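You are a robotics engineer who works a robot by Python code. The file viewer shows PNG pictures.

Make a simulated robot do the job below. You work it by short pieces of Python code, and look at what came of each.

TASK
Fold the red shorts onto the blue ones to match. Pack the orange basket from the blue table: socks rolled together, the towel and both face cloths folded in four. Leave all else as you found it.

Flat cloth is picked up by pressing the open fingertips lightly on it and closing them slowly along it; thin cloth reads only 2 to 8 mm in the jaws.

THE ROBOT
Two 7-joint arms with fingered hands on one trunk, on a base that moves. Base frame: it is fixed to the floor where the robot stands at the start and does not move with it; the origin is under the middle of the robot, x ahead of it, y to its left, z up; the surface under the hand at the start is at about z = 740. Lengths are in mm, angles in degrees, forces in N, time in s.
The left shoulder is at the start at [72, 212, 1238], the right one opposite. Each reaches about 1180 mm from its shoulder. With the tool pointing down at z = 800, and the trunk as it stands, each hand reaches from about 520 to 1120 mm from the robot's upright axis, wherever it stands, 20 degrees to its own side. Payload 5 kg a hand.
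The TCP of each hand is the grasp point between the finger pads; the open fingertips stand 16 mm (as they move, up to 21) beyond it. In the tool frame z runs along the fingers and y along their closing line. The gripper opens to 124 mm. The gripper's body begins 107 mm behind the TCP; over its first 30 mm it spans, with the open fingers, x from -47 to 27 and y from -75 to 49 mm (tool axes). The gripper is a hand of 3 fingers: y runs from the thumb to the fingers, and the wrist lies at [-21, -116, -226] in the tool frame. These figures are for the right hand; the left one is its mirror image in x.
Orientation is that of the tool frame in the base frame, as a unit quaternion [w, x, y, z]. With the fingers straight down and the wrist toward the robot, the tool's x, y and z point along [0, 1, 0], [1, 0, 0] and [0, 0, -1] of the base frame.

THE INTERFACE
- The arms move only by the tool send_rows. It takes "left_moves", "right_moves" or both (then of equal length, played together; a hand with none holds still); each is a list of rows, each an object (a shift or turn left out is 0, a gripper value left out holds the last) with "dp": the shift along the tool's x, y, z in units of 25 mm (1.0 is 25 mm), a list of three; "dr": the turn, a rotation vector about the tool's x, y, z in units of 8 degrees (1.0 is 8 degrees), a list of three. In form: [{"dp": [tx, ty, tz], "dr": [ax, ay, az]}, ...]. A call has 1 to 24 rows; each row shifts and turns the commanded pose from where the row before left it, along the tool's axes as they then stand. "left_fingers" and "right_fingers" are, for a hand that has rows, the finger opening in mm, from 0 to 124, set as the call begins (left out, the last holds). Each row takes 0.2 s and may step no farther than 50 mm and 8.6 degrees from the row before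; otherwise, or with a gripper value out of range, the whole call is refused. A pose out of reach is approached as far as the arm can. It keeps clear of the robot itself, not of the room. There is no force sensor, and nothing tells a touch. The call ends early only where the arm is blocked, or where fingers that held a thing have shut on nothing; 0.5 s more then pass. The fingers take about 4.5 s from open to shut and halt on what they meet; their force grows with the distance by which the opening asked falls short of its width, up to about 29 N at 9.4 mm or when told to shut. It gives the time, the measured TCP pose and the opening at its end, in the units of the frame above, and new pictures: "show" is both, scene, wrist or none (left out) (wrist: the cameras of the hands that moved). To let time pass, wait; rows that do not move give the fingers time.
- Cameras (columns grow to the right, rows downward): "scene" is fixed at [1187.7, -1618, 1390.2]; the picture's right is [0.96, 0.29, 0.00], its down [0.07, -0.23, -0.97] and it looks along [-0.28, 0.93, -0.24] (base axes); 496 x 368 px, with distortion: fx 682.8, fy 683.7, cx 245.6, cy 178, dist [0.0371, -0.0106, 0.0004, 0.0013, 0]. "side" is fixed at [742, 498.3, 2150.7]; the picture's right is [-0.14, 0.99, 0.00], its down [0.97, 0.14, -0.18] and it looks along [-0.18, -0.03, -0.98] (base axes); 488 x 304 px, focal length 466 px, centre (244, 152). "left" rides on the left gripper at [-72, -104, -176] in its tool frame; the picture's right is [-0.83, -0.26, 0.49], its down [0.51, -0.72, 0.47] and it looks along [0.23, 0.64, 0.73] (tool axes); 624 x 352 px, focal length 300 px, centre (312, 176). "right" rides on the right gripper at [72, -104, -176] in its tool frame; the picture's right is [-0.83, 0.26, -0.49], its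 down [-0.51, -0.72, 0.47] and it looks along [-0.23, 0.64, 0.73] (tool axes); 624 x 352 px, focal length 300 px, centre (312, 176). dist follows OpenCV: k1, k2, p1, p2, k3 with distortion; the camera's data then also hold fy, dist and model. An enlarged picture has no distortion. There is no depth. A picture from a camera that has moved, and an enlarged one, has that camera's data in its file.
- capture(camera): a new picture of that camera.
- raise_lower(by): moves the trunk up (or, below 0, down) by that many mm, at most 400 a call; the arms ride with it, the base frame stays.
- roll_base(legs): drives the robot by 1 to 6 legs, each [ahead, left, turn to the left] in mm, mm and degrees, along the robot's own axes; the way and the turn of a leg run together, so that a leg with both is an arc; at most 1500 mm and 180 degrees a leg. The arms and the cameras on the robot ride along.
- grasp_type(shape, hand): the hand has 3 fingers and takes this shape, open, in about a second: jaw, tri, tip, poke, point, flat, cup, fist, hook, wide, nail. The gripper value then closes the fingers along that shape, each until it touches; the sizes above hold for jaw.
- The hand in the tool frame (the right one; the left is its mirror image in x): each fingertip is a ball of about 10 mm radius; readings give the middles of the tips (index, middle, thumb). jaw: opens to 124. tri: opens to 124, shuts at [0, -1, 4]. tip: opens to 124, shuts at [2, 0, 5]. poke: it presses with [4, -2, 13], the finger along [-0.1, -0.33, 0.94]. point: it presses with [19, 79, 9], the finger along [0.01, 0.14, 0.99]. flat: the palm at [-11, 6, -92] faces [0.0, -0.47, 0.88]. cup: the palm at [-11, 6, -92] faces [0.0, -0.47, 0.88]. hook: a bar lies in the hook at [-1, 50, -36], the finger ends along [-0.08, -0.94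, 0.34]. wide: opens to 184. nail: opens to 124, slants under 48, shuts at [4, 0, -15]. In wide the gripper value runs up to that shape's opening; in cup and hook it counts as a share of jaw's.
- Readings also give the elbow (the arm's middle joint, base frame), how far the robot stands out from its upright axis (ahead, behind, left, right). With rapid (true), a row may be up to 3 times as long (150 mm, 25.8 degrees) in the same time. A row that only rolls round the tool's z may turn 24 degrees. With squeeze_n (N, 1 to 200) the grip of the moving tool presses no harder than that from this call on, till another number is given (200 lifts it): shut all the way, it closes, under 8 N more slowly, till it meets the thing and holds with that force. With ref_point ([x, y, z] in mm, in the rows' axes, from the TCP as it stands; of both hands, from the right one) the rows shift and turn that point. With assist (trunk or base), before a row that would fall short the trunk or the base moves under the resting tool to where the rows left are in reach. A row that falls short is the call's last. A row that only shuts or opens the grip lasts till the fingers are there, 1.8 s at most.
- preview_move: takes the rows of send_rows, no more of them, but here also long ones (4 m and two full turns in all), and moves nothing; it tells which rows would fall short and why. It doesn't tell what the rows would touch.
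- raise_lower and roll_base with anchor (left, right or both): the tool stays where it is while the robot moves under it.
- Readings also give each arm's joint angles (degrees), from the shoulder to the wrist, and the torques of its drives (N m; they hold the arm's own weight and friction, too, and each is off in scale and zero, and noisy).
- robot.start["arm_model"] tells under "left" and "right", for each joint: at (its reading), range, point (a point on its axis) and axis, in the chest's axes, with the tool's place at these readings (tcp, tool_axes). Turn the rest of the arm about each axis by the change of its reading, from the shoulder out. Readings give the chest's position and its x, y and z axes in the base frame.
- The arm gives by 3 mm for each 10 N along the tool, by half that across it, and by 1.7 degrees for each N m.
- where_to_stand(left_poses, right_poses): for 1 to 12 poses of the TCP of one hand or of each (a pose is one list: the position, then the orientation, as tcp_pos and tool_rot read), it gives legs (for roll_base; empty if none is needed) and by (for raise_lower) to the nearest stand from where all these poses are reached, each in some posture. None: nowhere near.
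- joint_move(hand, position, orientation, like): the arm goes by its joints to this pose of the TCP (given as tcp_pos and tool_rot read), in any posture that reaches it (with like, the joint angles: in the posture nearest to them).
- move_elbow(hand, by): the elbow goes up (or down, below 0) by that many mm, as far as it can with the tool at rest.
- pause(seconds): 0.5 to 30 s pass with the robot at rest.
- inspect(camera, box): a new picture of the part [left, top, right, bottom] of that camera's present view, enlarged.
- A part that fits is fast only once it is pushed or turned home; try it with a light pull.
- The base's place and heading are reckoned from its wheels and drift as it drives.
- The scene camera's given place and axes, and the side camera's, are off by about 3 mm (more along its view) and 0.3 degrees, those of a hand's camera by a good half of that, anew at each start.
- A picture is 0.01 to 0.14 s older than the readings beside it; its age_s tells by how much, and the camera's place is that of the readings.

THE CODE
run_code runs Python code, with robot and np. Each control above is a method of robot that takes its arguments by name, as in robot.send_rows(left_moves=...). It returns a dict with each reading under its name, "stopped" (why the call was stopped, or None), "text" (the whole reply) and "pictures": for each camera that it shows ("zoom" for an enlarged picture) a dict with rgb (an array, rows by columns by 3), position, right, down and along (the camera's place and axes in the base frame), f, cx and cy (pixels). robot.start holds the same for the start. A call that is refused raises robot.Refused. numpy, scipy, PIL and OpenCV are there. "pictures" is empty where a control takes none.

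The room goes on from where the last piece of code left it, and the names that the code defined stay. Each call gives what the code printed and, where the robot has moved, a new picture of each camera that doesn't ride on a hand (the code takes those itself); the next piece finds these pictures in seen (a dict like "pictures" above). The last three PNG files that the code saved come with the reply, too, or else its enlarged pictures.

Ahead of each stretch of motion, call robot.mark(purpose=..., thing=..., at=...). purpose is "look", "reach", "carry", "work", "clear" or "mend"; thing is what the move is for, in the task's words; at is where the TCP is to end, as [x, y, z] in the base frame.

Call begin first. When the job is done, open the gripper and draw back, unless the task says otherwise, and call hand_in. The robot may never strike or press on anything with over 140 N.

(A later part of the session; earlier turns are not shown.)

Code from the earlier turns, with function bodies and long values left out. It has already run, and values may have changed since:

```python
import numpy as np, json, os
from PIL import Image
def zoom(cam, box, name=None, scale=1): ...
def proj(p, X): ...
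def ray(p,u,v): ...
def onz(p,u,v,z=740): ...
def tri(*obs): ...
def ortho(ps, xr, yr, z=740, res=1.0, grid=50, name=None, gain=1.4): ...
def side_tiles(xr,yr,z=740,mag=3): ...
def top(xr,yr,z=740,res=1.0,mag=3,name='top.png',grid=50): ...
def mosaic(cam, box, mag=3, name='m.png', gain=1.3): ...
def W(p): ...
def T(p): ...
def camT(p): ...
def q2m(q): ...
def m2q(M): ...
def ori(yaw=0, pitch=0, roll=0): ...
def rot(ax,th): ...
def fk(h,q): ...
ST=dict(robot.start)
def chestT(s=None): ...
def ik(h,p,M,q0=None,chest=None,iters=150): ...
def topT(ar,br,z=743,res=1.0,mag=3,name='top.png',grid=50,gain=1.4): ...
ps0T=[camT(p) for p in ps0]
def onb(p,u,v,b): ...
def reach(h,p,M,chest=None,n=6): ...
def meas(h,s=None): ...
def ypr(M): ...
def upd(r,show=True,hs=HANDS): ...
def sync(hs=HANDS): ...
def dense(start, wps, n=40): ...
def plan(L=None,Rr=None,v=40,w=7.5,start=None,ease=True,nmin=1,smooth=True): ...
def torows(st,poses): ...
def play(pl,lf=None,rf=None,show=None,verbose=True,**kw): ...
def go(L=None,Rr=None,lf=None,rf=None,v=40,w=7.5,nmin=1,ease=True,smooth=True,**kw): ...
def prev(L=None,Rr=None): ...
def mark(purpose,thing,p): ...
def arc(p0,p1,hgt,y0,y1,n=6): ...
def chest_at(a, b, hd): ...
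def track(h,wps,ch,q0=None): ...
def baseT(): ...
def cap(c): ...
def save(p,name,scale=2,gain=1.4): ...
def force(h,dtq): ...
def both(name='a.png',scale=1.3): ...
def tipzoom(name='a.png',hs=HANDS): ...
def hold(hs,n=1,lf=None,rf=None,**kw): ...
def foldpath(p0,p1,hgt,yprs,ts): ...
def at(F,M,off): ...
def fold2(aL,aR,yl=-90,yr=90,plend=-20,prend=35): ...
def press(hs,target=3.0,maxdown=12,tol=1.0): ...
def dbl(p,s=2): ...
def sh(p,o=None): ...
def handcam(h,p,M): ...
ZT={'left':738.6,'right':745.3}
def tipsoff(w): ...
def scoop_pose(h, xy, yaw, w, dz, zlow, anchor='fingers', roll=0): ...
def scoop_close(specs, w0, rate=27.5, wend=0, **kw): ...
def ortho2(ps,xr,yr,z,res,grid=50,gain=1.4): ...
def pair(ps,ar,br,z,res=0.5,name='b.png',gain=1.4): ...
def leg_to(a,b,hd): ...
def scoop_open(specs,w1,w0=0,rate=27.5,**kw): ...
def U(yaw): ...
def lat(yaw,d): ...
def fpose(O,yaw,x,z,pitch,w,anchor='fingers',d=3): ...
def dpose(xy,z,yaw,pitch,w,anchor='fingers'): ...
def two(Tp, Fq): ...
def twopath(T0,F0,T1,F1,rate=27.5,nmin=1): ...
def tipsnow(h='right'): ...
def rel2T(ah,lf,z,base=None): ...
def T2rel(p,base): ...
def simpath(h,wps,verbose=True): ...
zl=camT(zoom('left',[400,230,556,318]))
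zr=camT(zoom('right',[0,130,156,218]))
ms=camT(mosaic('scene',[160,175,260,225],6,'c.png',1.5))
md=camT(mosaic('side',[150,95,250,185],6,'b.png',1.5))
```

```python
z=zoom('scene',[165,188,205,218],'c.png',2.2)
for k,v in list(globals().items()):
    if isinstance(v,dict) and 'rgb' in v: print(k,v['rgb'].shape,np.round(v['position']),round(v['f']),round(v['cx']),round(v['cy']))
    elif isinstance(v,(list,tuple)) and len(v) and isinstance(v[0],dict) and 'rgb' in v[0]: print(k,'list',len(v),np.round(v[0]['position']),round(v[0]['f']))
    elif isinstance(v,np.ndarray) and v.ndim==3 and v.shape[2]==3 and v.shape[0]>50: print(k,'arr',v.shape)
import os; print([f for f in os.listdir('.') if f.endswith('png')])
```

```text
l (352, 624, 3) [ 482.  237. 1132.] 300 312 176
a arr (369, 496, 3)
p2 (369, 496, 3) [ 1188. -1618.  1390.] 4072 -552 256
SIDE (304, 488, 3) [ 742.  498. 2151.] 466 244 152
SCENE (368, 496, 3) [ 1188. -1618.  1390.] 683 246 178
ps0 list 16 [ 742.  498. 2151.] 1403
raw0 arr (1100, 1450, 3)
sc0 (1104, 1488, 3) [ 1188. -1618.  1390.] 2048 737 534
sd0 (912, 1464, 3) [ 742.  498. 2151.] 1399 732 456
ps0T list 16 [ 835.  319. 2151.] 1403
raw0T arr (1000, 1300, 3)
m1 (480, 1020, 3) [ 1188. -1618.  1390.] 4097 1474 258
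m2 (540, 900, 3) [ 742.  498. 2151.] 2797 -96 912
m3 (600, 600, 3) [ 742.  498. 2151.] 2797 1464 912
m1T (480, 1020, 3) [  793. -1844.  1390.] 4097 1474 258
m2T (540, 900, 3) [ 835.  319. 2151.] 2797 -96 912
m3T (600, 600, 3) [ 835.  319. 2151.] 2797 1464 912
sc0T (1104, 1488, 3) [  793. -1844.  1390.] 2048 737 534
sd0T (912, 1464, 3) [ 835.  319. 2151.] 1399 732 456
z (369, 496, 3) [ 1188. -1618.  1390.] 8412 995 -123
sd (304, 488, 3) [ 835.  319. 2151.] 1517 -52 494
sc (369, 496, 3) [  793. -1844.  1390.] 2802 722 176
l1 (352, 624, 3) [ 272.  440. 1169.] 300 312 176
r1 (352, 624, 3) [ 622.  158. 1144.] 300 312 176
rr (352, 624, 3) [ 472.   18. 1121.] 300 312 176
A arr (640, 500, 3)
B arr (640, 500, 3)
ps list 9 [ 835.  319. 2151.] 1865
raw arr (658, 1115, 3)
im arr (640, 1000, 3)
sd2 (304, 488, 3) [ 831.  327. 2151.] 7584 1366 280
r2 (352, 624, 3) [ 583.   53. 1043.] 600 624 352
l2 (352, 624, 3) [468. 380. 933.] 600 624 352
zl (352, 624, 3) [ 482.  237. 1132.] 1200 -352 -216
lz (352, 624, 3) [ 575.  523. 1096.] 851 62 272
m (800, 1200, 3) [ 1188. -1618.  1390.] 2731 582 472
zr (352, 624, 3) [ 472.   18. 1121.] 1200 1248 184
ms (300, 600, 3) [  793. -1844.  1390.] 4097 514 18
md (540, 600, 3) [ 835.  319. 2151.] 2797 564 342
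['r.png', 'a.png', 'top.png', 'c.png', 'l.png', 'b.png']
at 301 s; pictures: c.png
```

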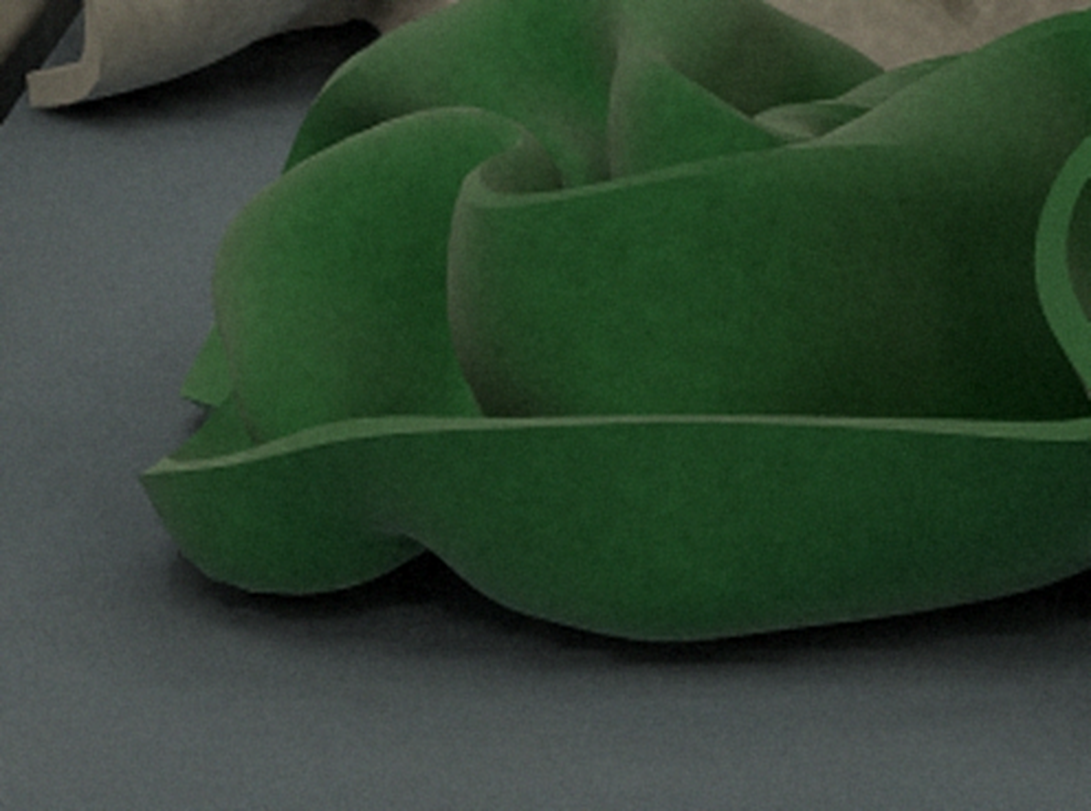

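```python
raw=ortho(ps0T,[340,680],[170,480],770,0.33,50,'b.png',1.6)
```

```text
at 301 s; pictures: b.png
```

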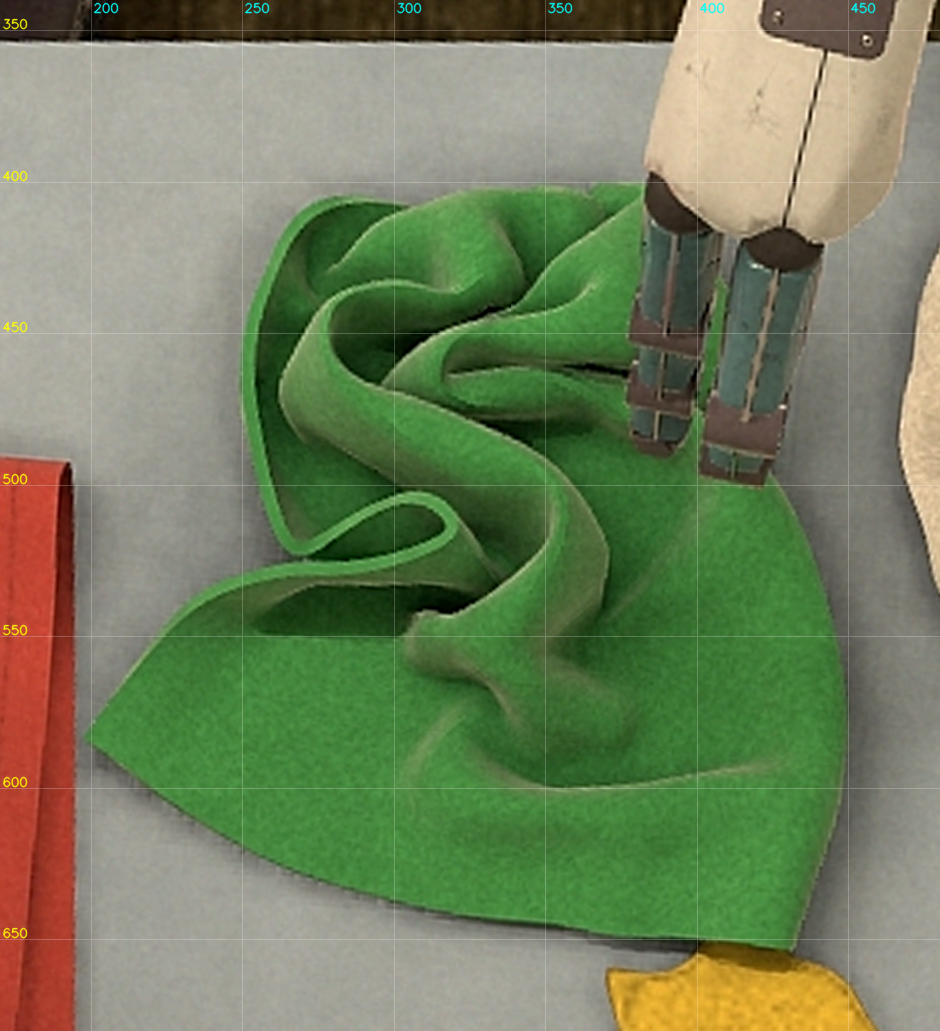

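```python
C1=np.array([573,205.]); e=np.array([-0.77,0.64]); n=np.array([0.64,0.77])
xy=C1+24*e+28*n
pre=scoop_pose('right',xy,50,30,3,ZT['right']+45)
print(pre[0])
o=simpath('right',[((560,130,880),ori(38,3)),pre,scoop_pose('right',xy,50,30,3,ZT['right']-2),((590,230,950),ori(45,15)),((620,150,1150),ori(25,40)),((640,60,1300),ori(10,55))])
for tgt,y in [((640,430,1000),-30),((660,470,980),-20),((600,480,980),-10),((700,480,980),-30)]:
    simpath('left',[(tgt,ori(y))])
print(ST['right_joint angles'],ST['left_joint angles'])
print({h:[j['range'] for j in robot.start['arm_model'][h]['joints']] if 'joints' in robot.start['arm_model'][h] else robot.start['arm_model'][h] for h in ['right']})
```

```text
[556.5 222.9 806.1]
right maxerr 32 elbow max b -250 min z 913 end elbow [ 432. -359. 1093.] q [ 67.  33. -50. 144.  -8. -87.  56.]
left maxerr 0 elbow max b 764 min z 1119 end elbow [ 190.  764. 1236.] q [ 42.  77. -35. 123.  68. -53.  13.]
left maxerr 0 elbow max b 765 min z 1117 end elbow [ 184.  765. 1235.] q [ 40.  77. -35. 119.  62. -52.  21.]
left maxerr 0 elbow max b 780 min z 1117 end elbow [ 145.  780. 1307.] q [ 30.  87. -33. 129.  52. -48.  44.]
left maxerr 0 elbow max b 752 min z 1118 end elbow [ 213.  752. 1210.] q [ 46.  72. -36. 110.  73. -54.   1.]
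[32.6, 36.0, -32.2, 134.9, 22.0, -92.2, 37.6] [42.2, 57.5, -41.5, 134.0, 36.1, -75.6, 45.1]
{'right': {'at': [60.87, 7.38, -41.97, 111.02, 3.61, -103.08, 43.25], 'range': [[-66.0, 170.0], [-23.0, 147.0], [-147.0, 147.0], [2.0, 144.0], [-164.0, 164.0], [-115.0, 115.0], [-172.0, 172.0]], 'point': [[20.0, -128.0, 0.0], [20.0, -211.7, 0.0], [144.3, -230.2, -69.3], [450.1, -249.3, -209.2], [498.5, -151.1, -112.9], [527.7, 48.6, 109.4], [577.2, 49.1, 85.7]], 'axis': [[0.0, -1.0, 0.0], [-0.4869, 0.0, -0.8735], [0.8662, -0.1284, -0.4828], [0.2422, -0.7374, 0.6306], [0.0971, 0.6651, 0.7404], [0.3026, -0.7285, 0.6147], [0.9016, 0.0095, -0.4325]], 'slides': [False, False, False, False, False, False, False], 'tcp': [734.0, 72.3, -37.5], 'tool_axes': [[-0.0085, 1.0, 0.0042], [0.888, 0.0056, 0.4598], [0.4597, 0.0077, -0.888]]}}
at 301 s; pictures: none, as the robot has not moved
```

```python
for tgt,y in [((700,390,960),-15),((740,400,960),-30),((720,400,940),-40),((760,420,960),-45)]:
    simpath('left',[(tgt,ori(y))])
o=simpath('right',[((560,130,880),ori(38,3)),pre,scoop_pose('right',xy,50,30,3,ZT['right']-2)])
o=simpath('right',[((560,130,880),ori(38,3)),pre,scoop_pose('right',xy,50,30,3,ZT['right']-2),((600,230,950),ori(45,10)),((660,170,1150),ori(30,30)),((700,100,1290),ori(15,45))])
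print(ST['chest_position'] if 'chest_position' in ST else [k for k in ST])
```

```text
left maxerr 0 elbow max b 717 min z 1111 end elbow [ 249.  717. 1145.] q [ 46.  63. -38. 118.  49. -65.  31.]
left maxerr 0 elbow max b 712 min z 1112 end elbow [ 275.  709. 1149.] q [ 51.  61. -40. 109.  63. -60.   7.]
left maxerr 0 elbow max b 719 min z 1114 end elbow [ 264.  716. 1156.] q [ 50.  63. -42. 108.  71. -56.  -6.]
left maxerr 0 elbow max b 715 min z 1114 end elbow [ 292.  703. 1155.] q [ 55.  60. -42. 100.  79. -60. -18.]
right maxerr 0 elbow max b -269 min z 913 end elbow [ 259. -271.  913.] q [ 34.  22. -57. 111.  19. -61.  13.]
right maxerr 0 elbow max b -234 min z 914 end elbow [ 422. -234. 1006.] q [ 56.  16. -33. 138.   2. -87.  32.]
['stopped', 'text', 'time_s', 'left_tcp_pos', 'left_tool_rot', 'left_gripper_width', 'left_shape', 'left_fingertips', 'left_joint angles', 'left_joint torques', 'left_elbow', 'right_tcp_pos', 'right_tool_rot', 'right_gripper_width', 'right_shape', 'right_fingertips', 'right_joint angles', 'right_joint torques', 'right_elbow', 'trunk travel left (down, up)', 'robot x, y, heading', 'stands out', 'chest position', 'chest axes', 'pictures', 'arm_model', "left joints allow a turn about the tool's z of", "right joints allow a turn about the tool's z of", 'stopped in row 7 (right hand)']
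at 301 s; pictures: none, as the robot has not moved
```

```python
mark('reach','green towel',scoop_pose('right',xy,50,30,3,ZT['right']-2)[0])
r=go(L=[((680,355,960),ori(-21)),((720,395,960),ori(-25))],Rr=[((565,120,880),ori(34,3)),pre],rf=30)
l,rr=both('a.png',1.3)
zr=camT(zoom('right',[130,150,442,326],'b.png',2))
```

```text
L p=[720.6 395.1 959.5] ypr=[-24.9  -0.2  -0. ] err=[ 0.6  0.1 -0.5] w=38.8 tips=[[-8.0, 29.3, 4.8], [15.5, 29.6, 3.0], [-0.8, -31.2, 3.8]] elb=[ 261.  714. 1146.]
R p=[557.4 222.9 806.3] ypr=[50.   5.1 -0.1] err=[1.  0.  0.2] w=27.9 tips=[[8.2, 23.7, 5.7], [-16.0, 24.1, 4.6], [0.7, -25.7, 3.6]] elb=[ 275. -270.  919.]
t 303.4 stopped: None
at 303 s; pictures: scene, side, a.png, b.png
```

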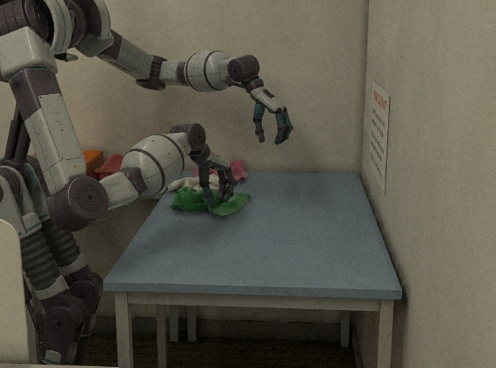

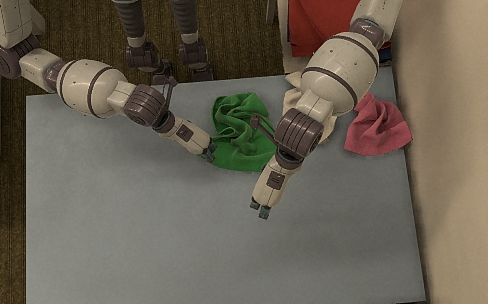

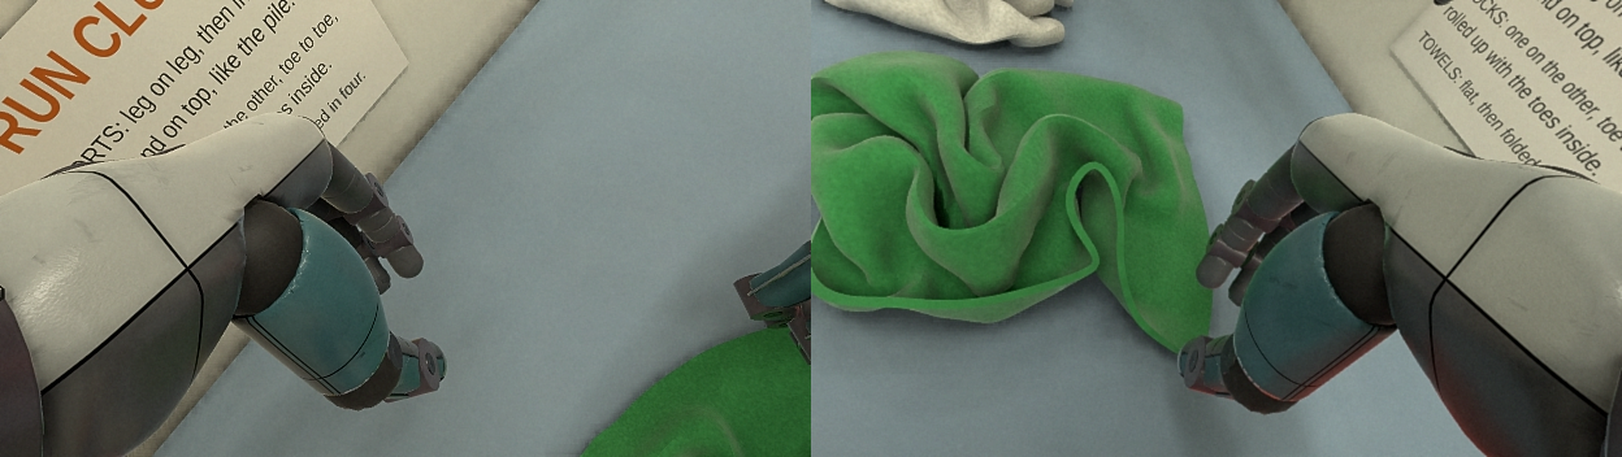

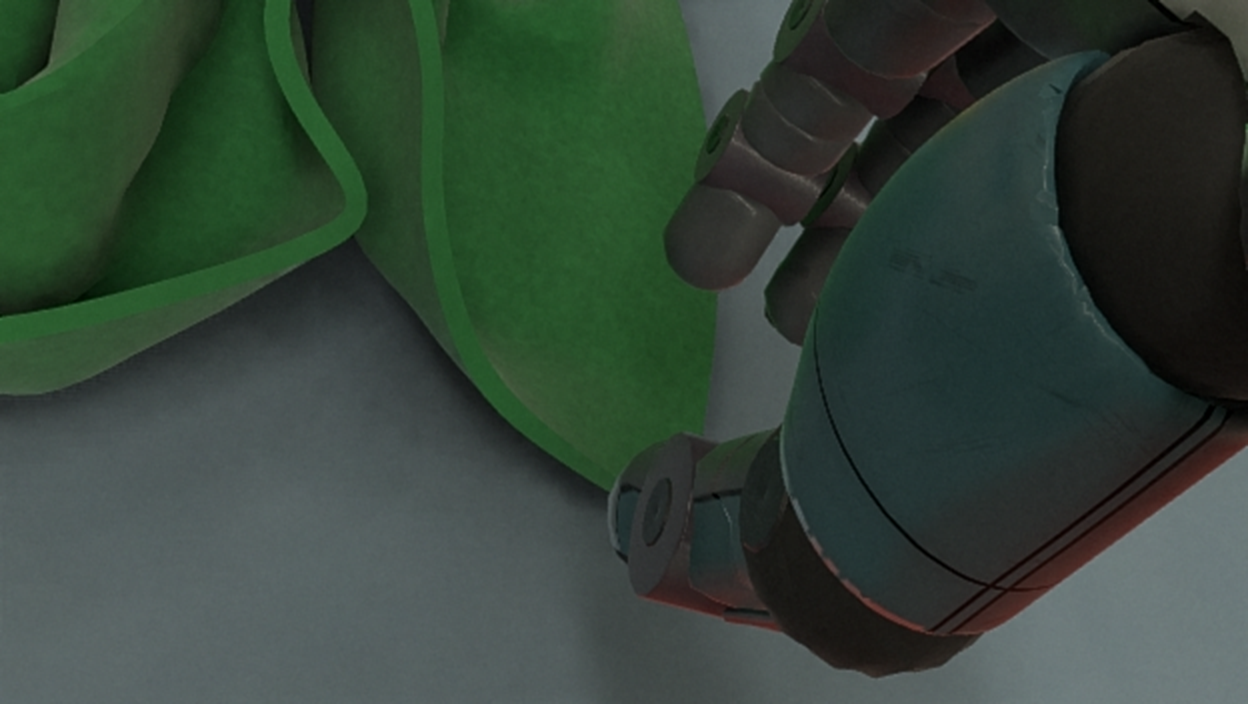

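```python
def dots(p,pts,name,scale=2,gain=1.3):
    im=Image.fromarray(np.clip(p['rgb']*float(gain),0,255).astype(np.uint8)).resize((int(p['rgb'].shape[1]*scale),int(p['rgb'].shape[0]*scale)),Image.LANCZOS)
    from PIL import ImageDraw
    d=ImageDraw.Draw(im); uv,_=proj(p,np.array(pts,float))
    for i,(u,v) in enumerate(uv*scale): d.ellipse([u-5,v-5,u+5,v+5],outline=(255,255,0),width=2); d.text((u+7,v-6),str(i),fill=(255,255,0))
    im.save(name)
def tippts(h,pose,w):
    s=1 if h=='right' else -1
    t=np.array([[8.5*s,w/2+9.5,5],[-16*s,w/2+9.5,5],[0,-(w/2+11),3.5]]); return pose[0]+t@pose[1].T
g=scoop_pose('right',xy,50,28,3,ZT['right']-2); P=tippts('right',g,28); P[:,2]=ZT['right']+8
dots(zr,P,'b.png')
for u,v in [(600,470),(520,410),(470,345),(703,430),(716,320)]: print(onz(zr,u/2,v/2,ZT['right']+11).round(1))
print(P)
```

```text
[553.9 218.3 756.3]
[540.9 234.  756.3]
[534.7 249.3 756.3]
[581.3 220.5 756.3]
[595.9 244.1 756.3]
[[565.9 247.4 753.3]
 [584.7 231.6 753.3]
 [541.3 204.8 753.3]]
at 303 s; pictures: b.png
```

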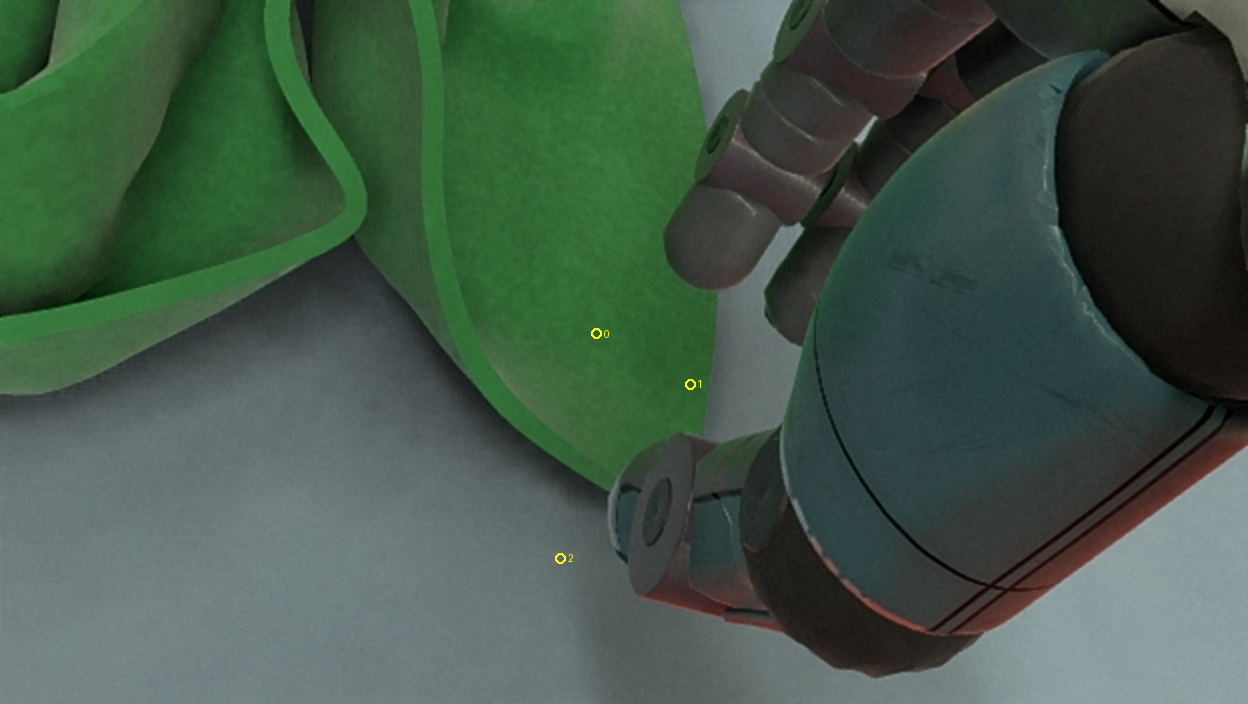

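```python
xy=C1+26*e+28*n
g=scoop_pose('right',xy,50,28,4,ZT['right']-2)
r=go(Rr=[g],v=25)
r=scoop_close({'right':dict(xy=xy,yaw=50,dz=4,zlow=ZT['right']-2,anchor='fingers')},28)
r=hold(['right'],1,rf=0)
zr=camT(zoom('right',[130,150,442,326],'b.png',2))
```

```text
R p=[554.9 224.5 762.8] ypr=[50.   6.2  0.1] err=[-0.6 -0.4  3.2] w=28.2 tips=[[8.2, 23.7, 5.7], [-16.0, 24.1, 4.6], [-0.2, -25.0, 2.8]] elb=[ 255. -271.  912.]
t 304.6 stopped: None
R p=[563.7 235.1 763.9] ypr=[50.1 15.4 -0.1] err=[-0.4 -0.   4.3] w=0.0 tips=[[8.1, 4.8, 6.0], [-16.1, 2.7, 5.3], [-0.1, -11.7, 3.0]] elb=[ 231. -280.  907.]
t 306.2 stopped: None
R p=[564.6 235.4 760.9] ypr=[50.1 15.6 -0.2] err=[0.5 0.3 1.3] w=0.0 tips=[[8.5, -0.3, 4.5], [-14.8, 0.4, 3.5], [-1.5, -4.3, 0.5]] elb=[ 230. -280.  906.]
t 307.1 stopped: None
at 307 s; pictures: scene, side, b.png
```

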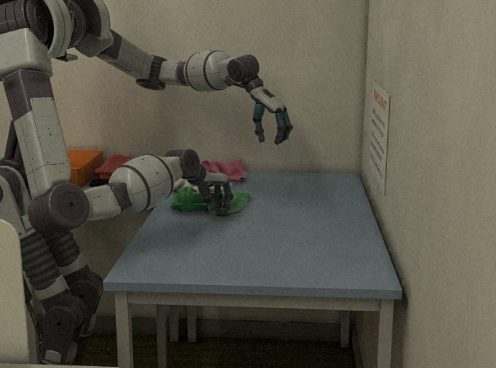

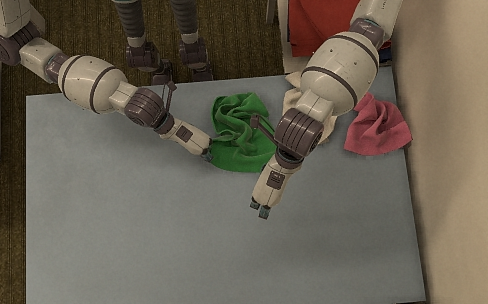

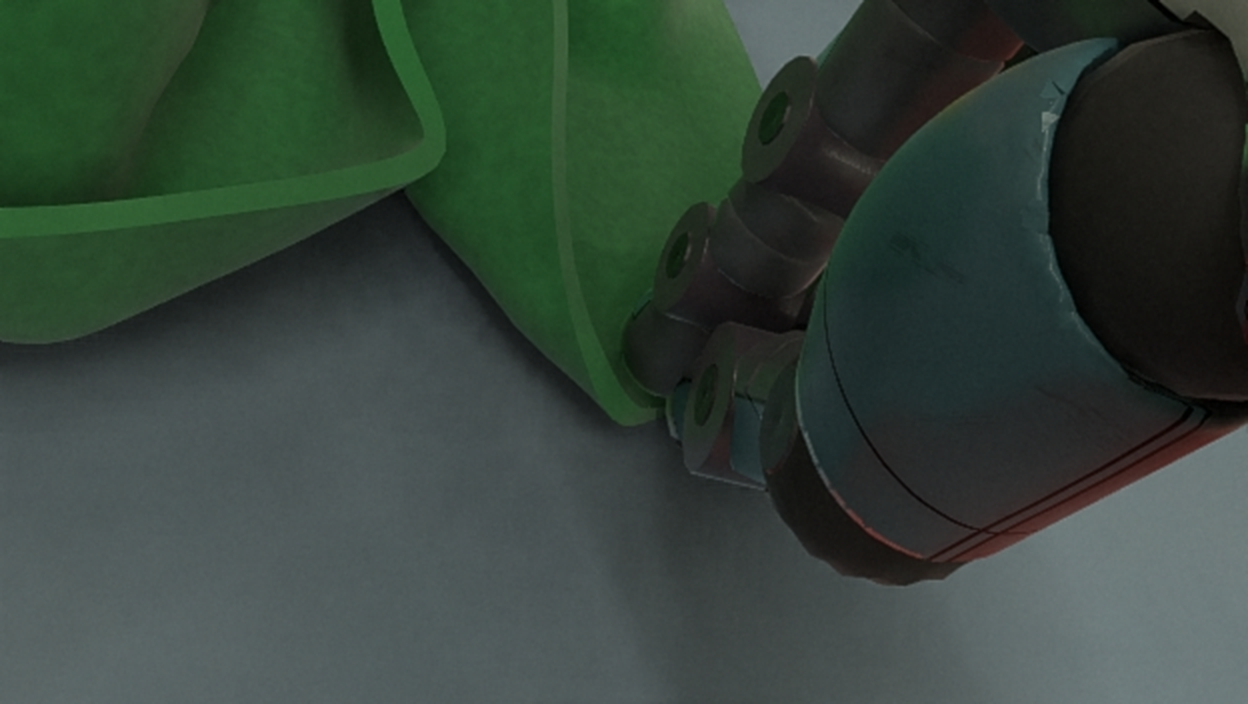

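```python
mark('work','green towel',(700,100,1290))
r=go(Rr=[((575,240,830),ori(48,13)),((600,230,950),ori(45,12))],v=35)
l,rr=both('a.png',1.3)
m=mosaic('scene',[140,90,340,240],4,'c.png')
```

```text
R p=[600.7 230.4 950. ] ypr=[45.  11.9  0.3] err=[0.7 0.4 0. ] w=0.0 tips=[[11.7, 6.1, 4.7], [-16.6, 5.3, 5.0], [-2.0, -7.9, 1.0]] elb=[ 323. -244.  935.]
t 308.8 stopped: None
at 309 s; pictures: scene, side, a.png, c.png
```

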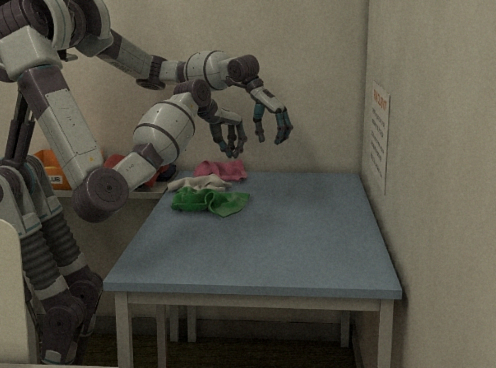

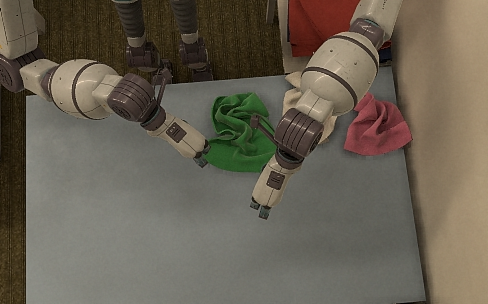

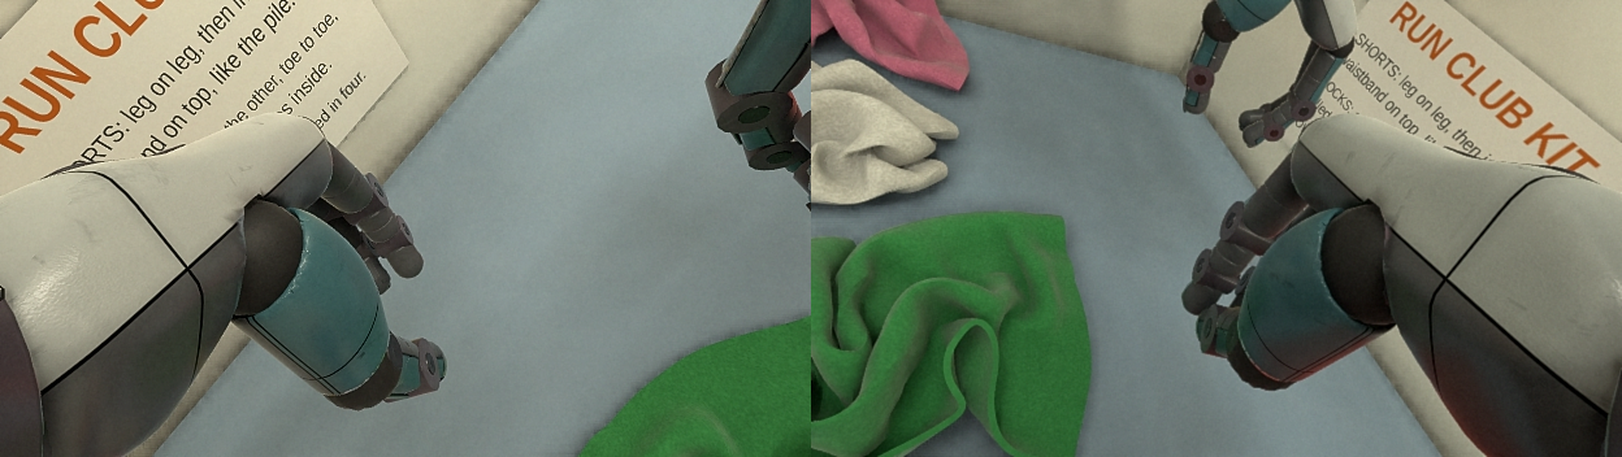

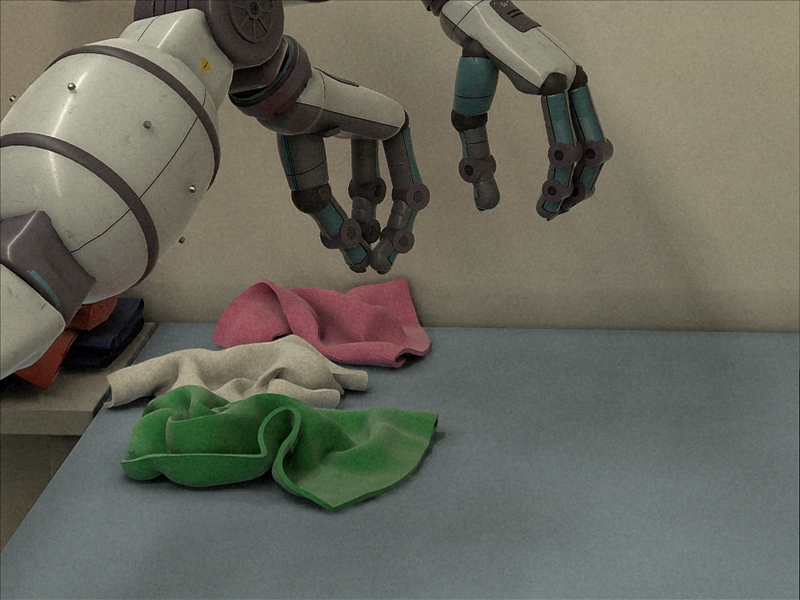

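```python
xy=np.array([566,263.])
pre=scoop_pose('right',xy,40,44,6,ZT['right']+45)
g=scoop_pose('right',xy,40,44,6,ZT['right']-2)
mark('mend','green towel',g[0])
r=go(Rr=[pre],rf=44,nmin=6)
zr=camT(zoom('right',[130,150,442,326]))
P=tippts('right',g,42); P[:,2]=ZT['right']+8
dots(zr,P,'b.png')
m=mosaic('scene',[160,165,260,225],6,'c.png',1.5); Image.open('c.png').resize((1200,720),Image.LANCZOS).save('c.png')
```

```text
R p=[542.3 243.  807.1] ypr=[40.1  6.9  0.1] err=[ 0.7  0.5 -0.5] w=45.6 tips=[[8.0, 30.9, 5.1], [-15.7, 31.8, 4.9], [0.8, -31.9, 2.8]] elb=[ 241. -237.  897.]
t 310.4 stopped: None
at 310 s; pictures: scene, side, b.png, c.png
```

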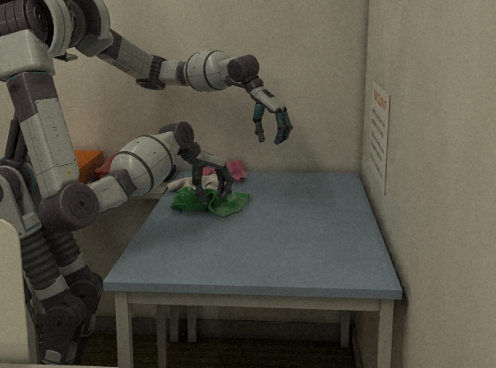

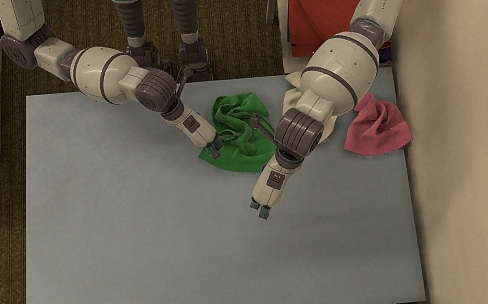

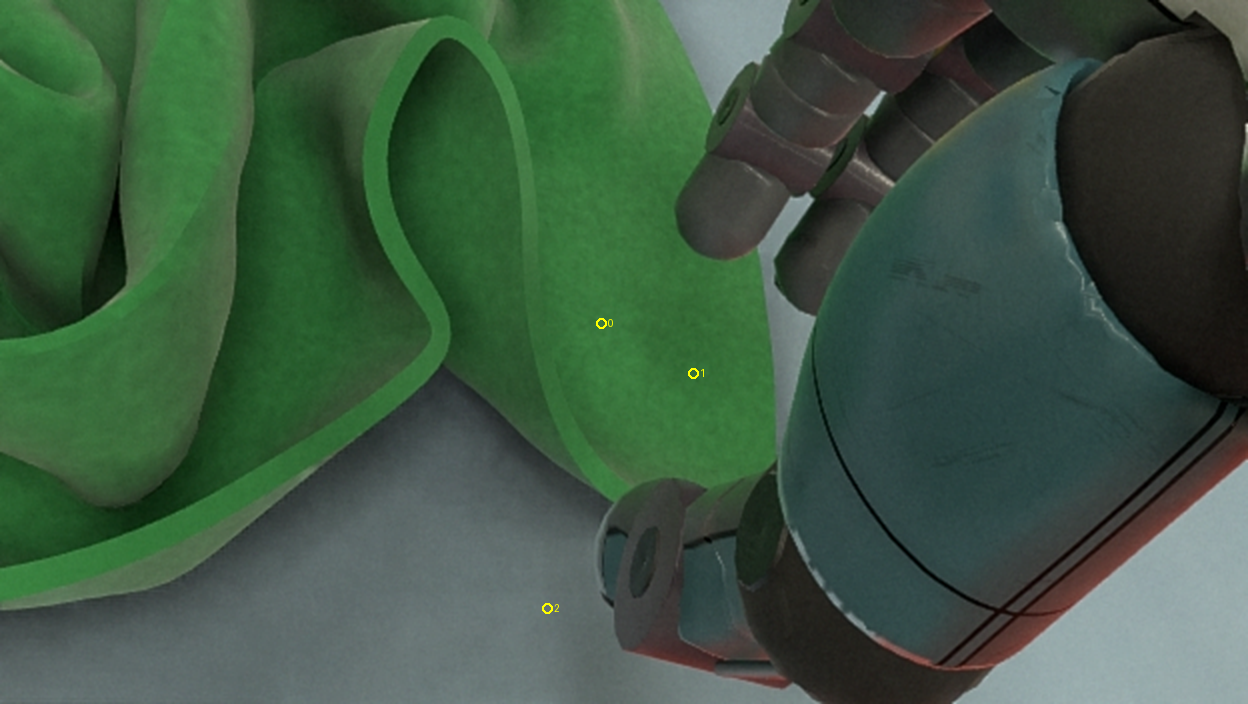

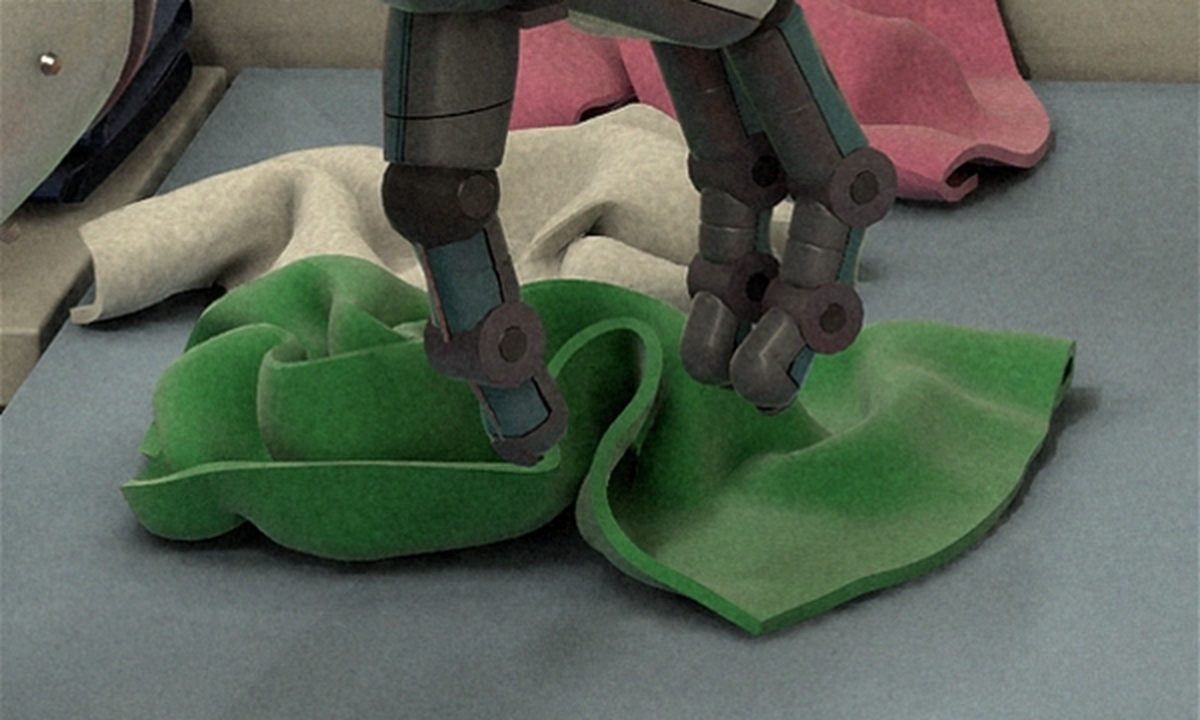

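```python
def scoop2(specs,w0,rate=27.5,wend=0,**kw):
    n=int(np.ceil(w0/rate/0.2)); pl={}
    for h,s in specs.items():
        pl[h]=[]
        for i in range(n):
            w=max(0,w0-rate*0.2*(i+1)); k=w/w0
            pl[h].append(scoop_pose(h,s['xy'],s['yaw'],w,s['dz']*k+s.get('dz1',s['dz'])*(1-k),s['zlow']*k+s.get('zlow1',s['zlow'])*(1-k),s.get('anchor','fingers'),s.get('roll',0)))
    return play(pl,lf=wend,rf=wend,**kw)
g=scoop_pose('right',xy,40,44,7,ZT['right']-1)
r=go(Rr=[g],v=25)
r=scoop2({'right':dict(xy=xy,yaw=40,dz=7,dz1=3,zlow=ZT['right']-1,zlow1=ZT['right']+1,anchor='fingers')},44)
r=hold(['right'],1,rf=0)
zr=camT(zoom('right',[130,150,442,326],'b.png',2))
m=mosaic('scene',[160,165,260,225],6,'c.png',1.5); Image.open('c.png').resize((1200,720),Image.LANCZOS).save('c.png')
```

```text
R p=[541.3 243.1 764.2] ypr=[40.1  7.4  0.2] err=[-0.2  0.5  2.1] w=45.3 tips=[[8.0, 30.9, 5.1], [-15.7, 31.8, 4.9], [0.8, -31.9, 2.8]] elb=[ 224. -241.  893.]
t 311.5 stopped: None
R p=[557.4 256.5 764.7] ypr=[39.7 12.5  0.2] err=[-0.7  0.2  2.6] w=0.0 tips=[[7.9, 5.9, 5.7], [-16.3, 3.6, 5.6], [0.3, -14.0, 4.4]] elb=[ 218. -237.  890.]
t 313.7 stopped: None
R p=[557.7 257.1 763.8] ypr=[39.7 12.7  0.2] err=[-0.3  0.8  1.7] w=0.0 tips=[[8.2, 3.7, 4.7], [-16.5, 1.6, 5.2], [-0.8, -11.8, 4.0]] elb=[ 218. -236.  890.]
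t 314.5 stopped: None
at 315 s; pictures: scene, side, b.png, c.png
```

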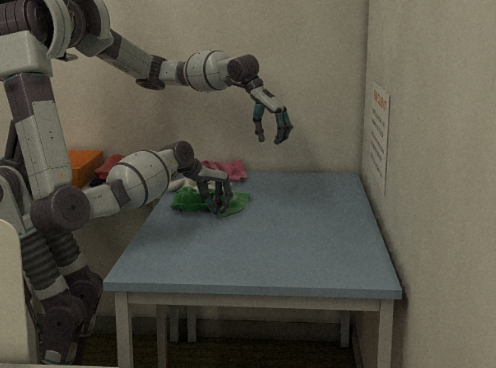

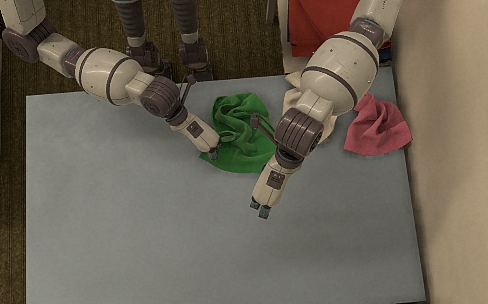

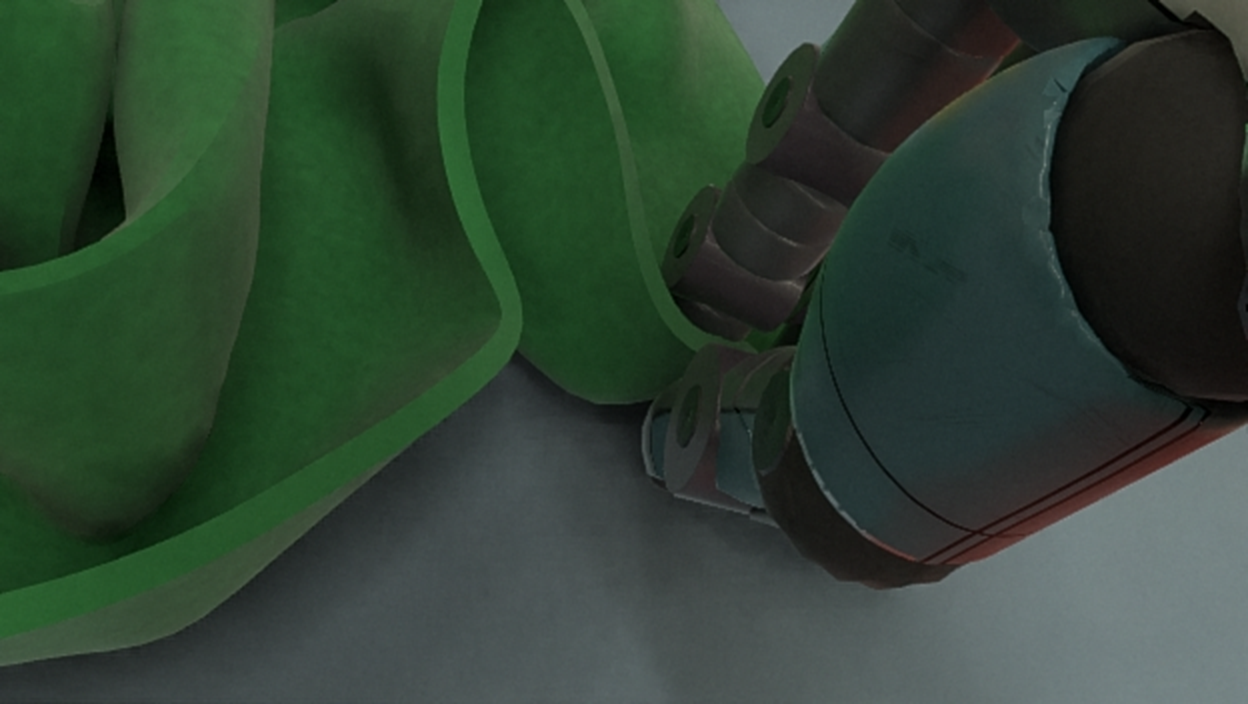

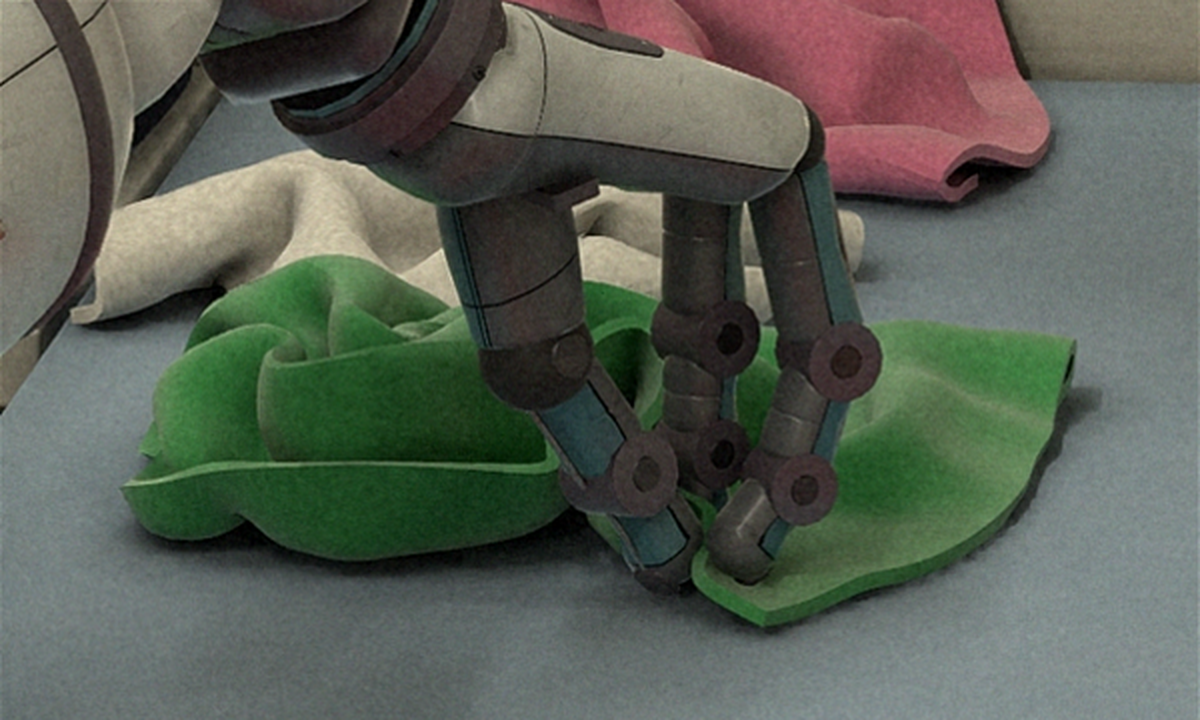

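```python
mark('work','green towel',(670,120,1220))
r=go(Rr=[((565,255,840),ori(40,12)),((600,220,1000),ori(36,18)),((670,120,1220),ori(22,36))],v=40)
l,rr=both('a.png',1.3)
m=mosaic('scene',[150,10,350,240],4,'c.png')
```

```text
R p=[ 670.9  119.3 1220. ] ypr=[21.8 36.   0.1] err=[ 0.9 -0.7  0. ] w=0.0 tips=[[8.2, 3.7, 4.7], [-16.5, 1.6, 5.2], [-0.8, -11.8, 4.0]] elb=[ 391. -238.  979.]
t 317.7 stopped: None
at 321 s; pictures: scene, side, a.png, c.png
```

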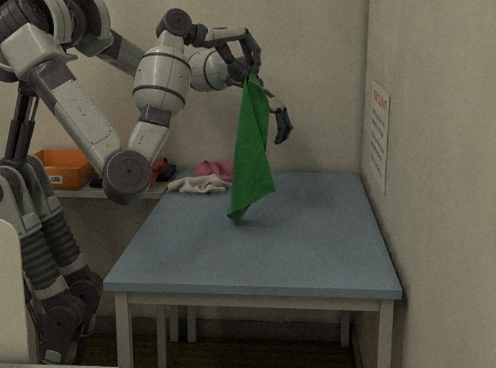

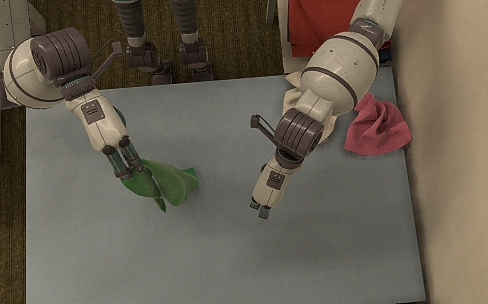

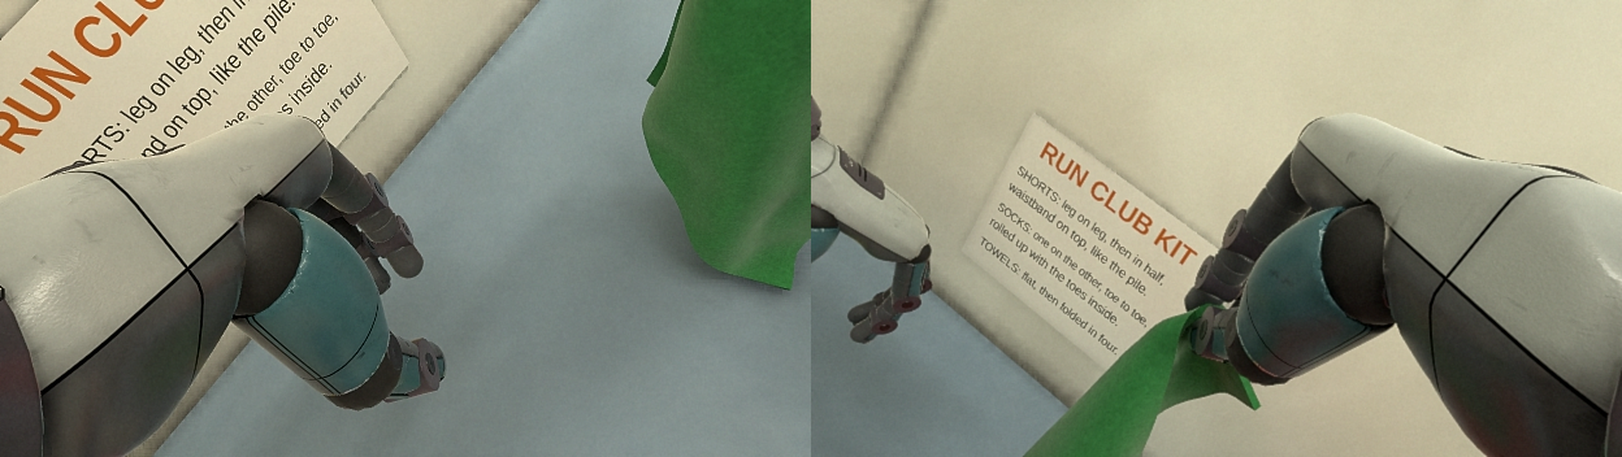

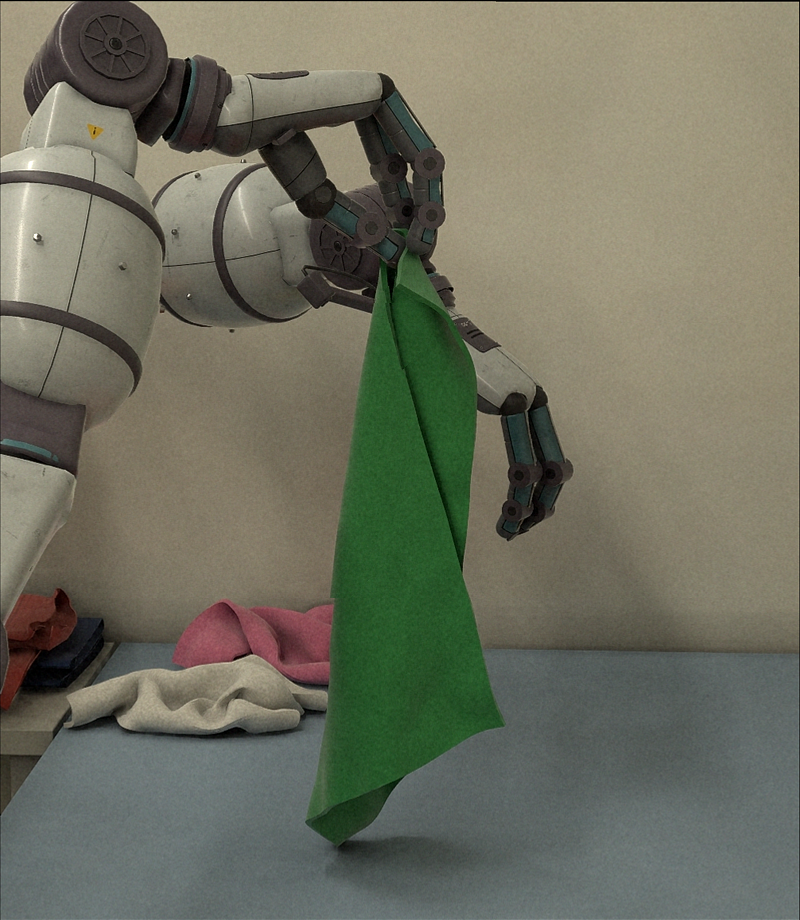

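```python
md=camT(mosaic('side',[105,135,215,225],6,'b.png',1.6)); Image.open('b.png').resize((1320,1080),Image.LANCZOS).save('b.png')
ms=camT(mosaic('scene',[205,55,305,235],6,'c.png',1.6))
zl=camT(mosaic('left',[460,0,624,250],4,'a.png',1.5))
```

```text
at 321 s; pictures: b.png, c.png, a.png
```

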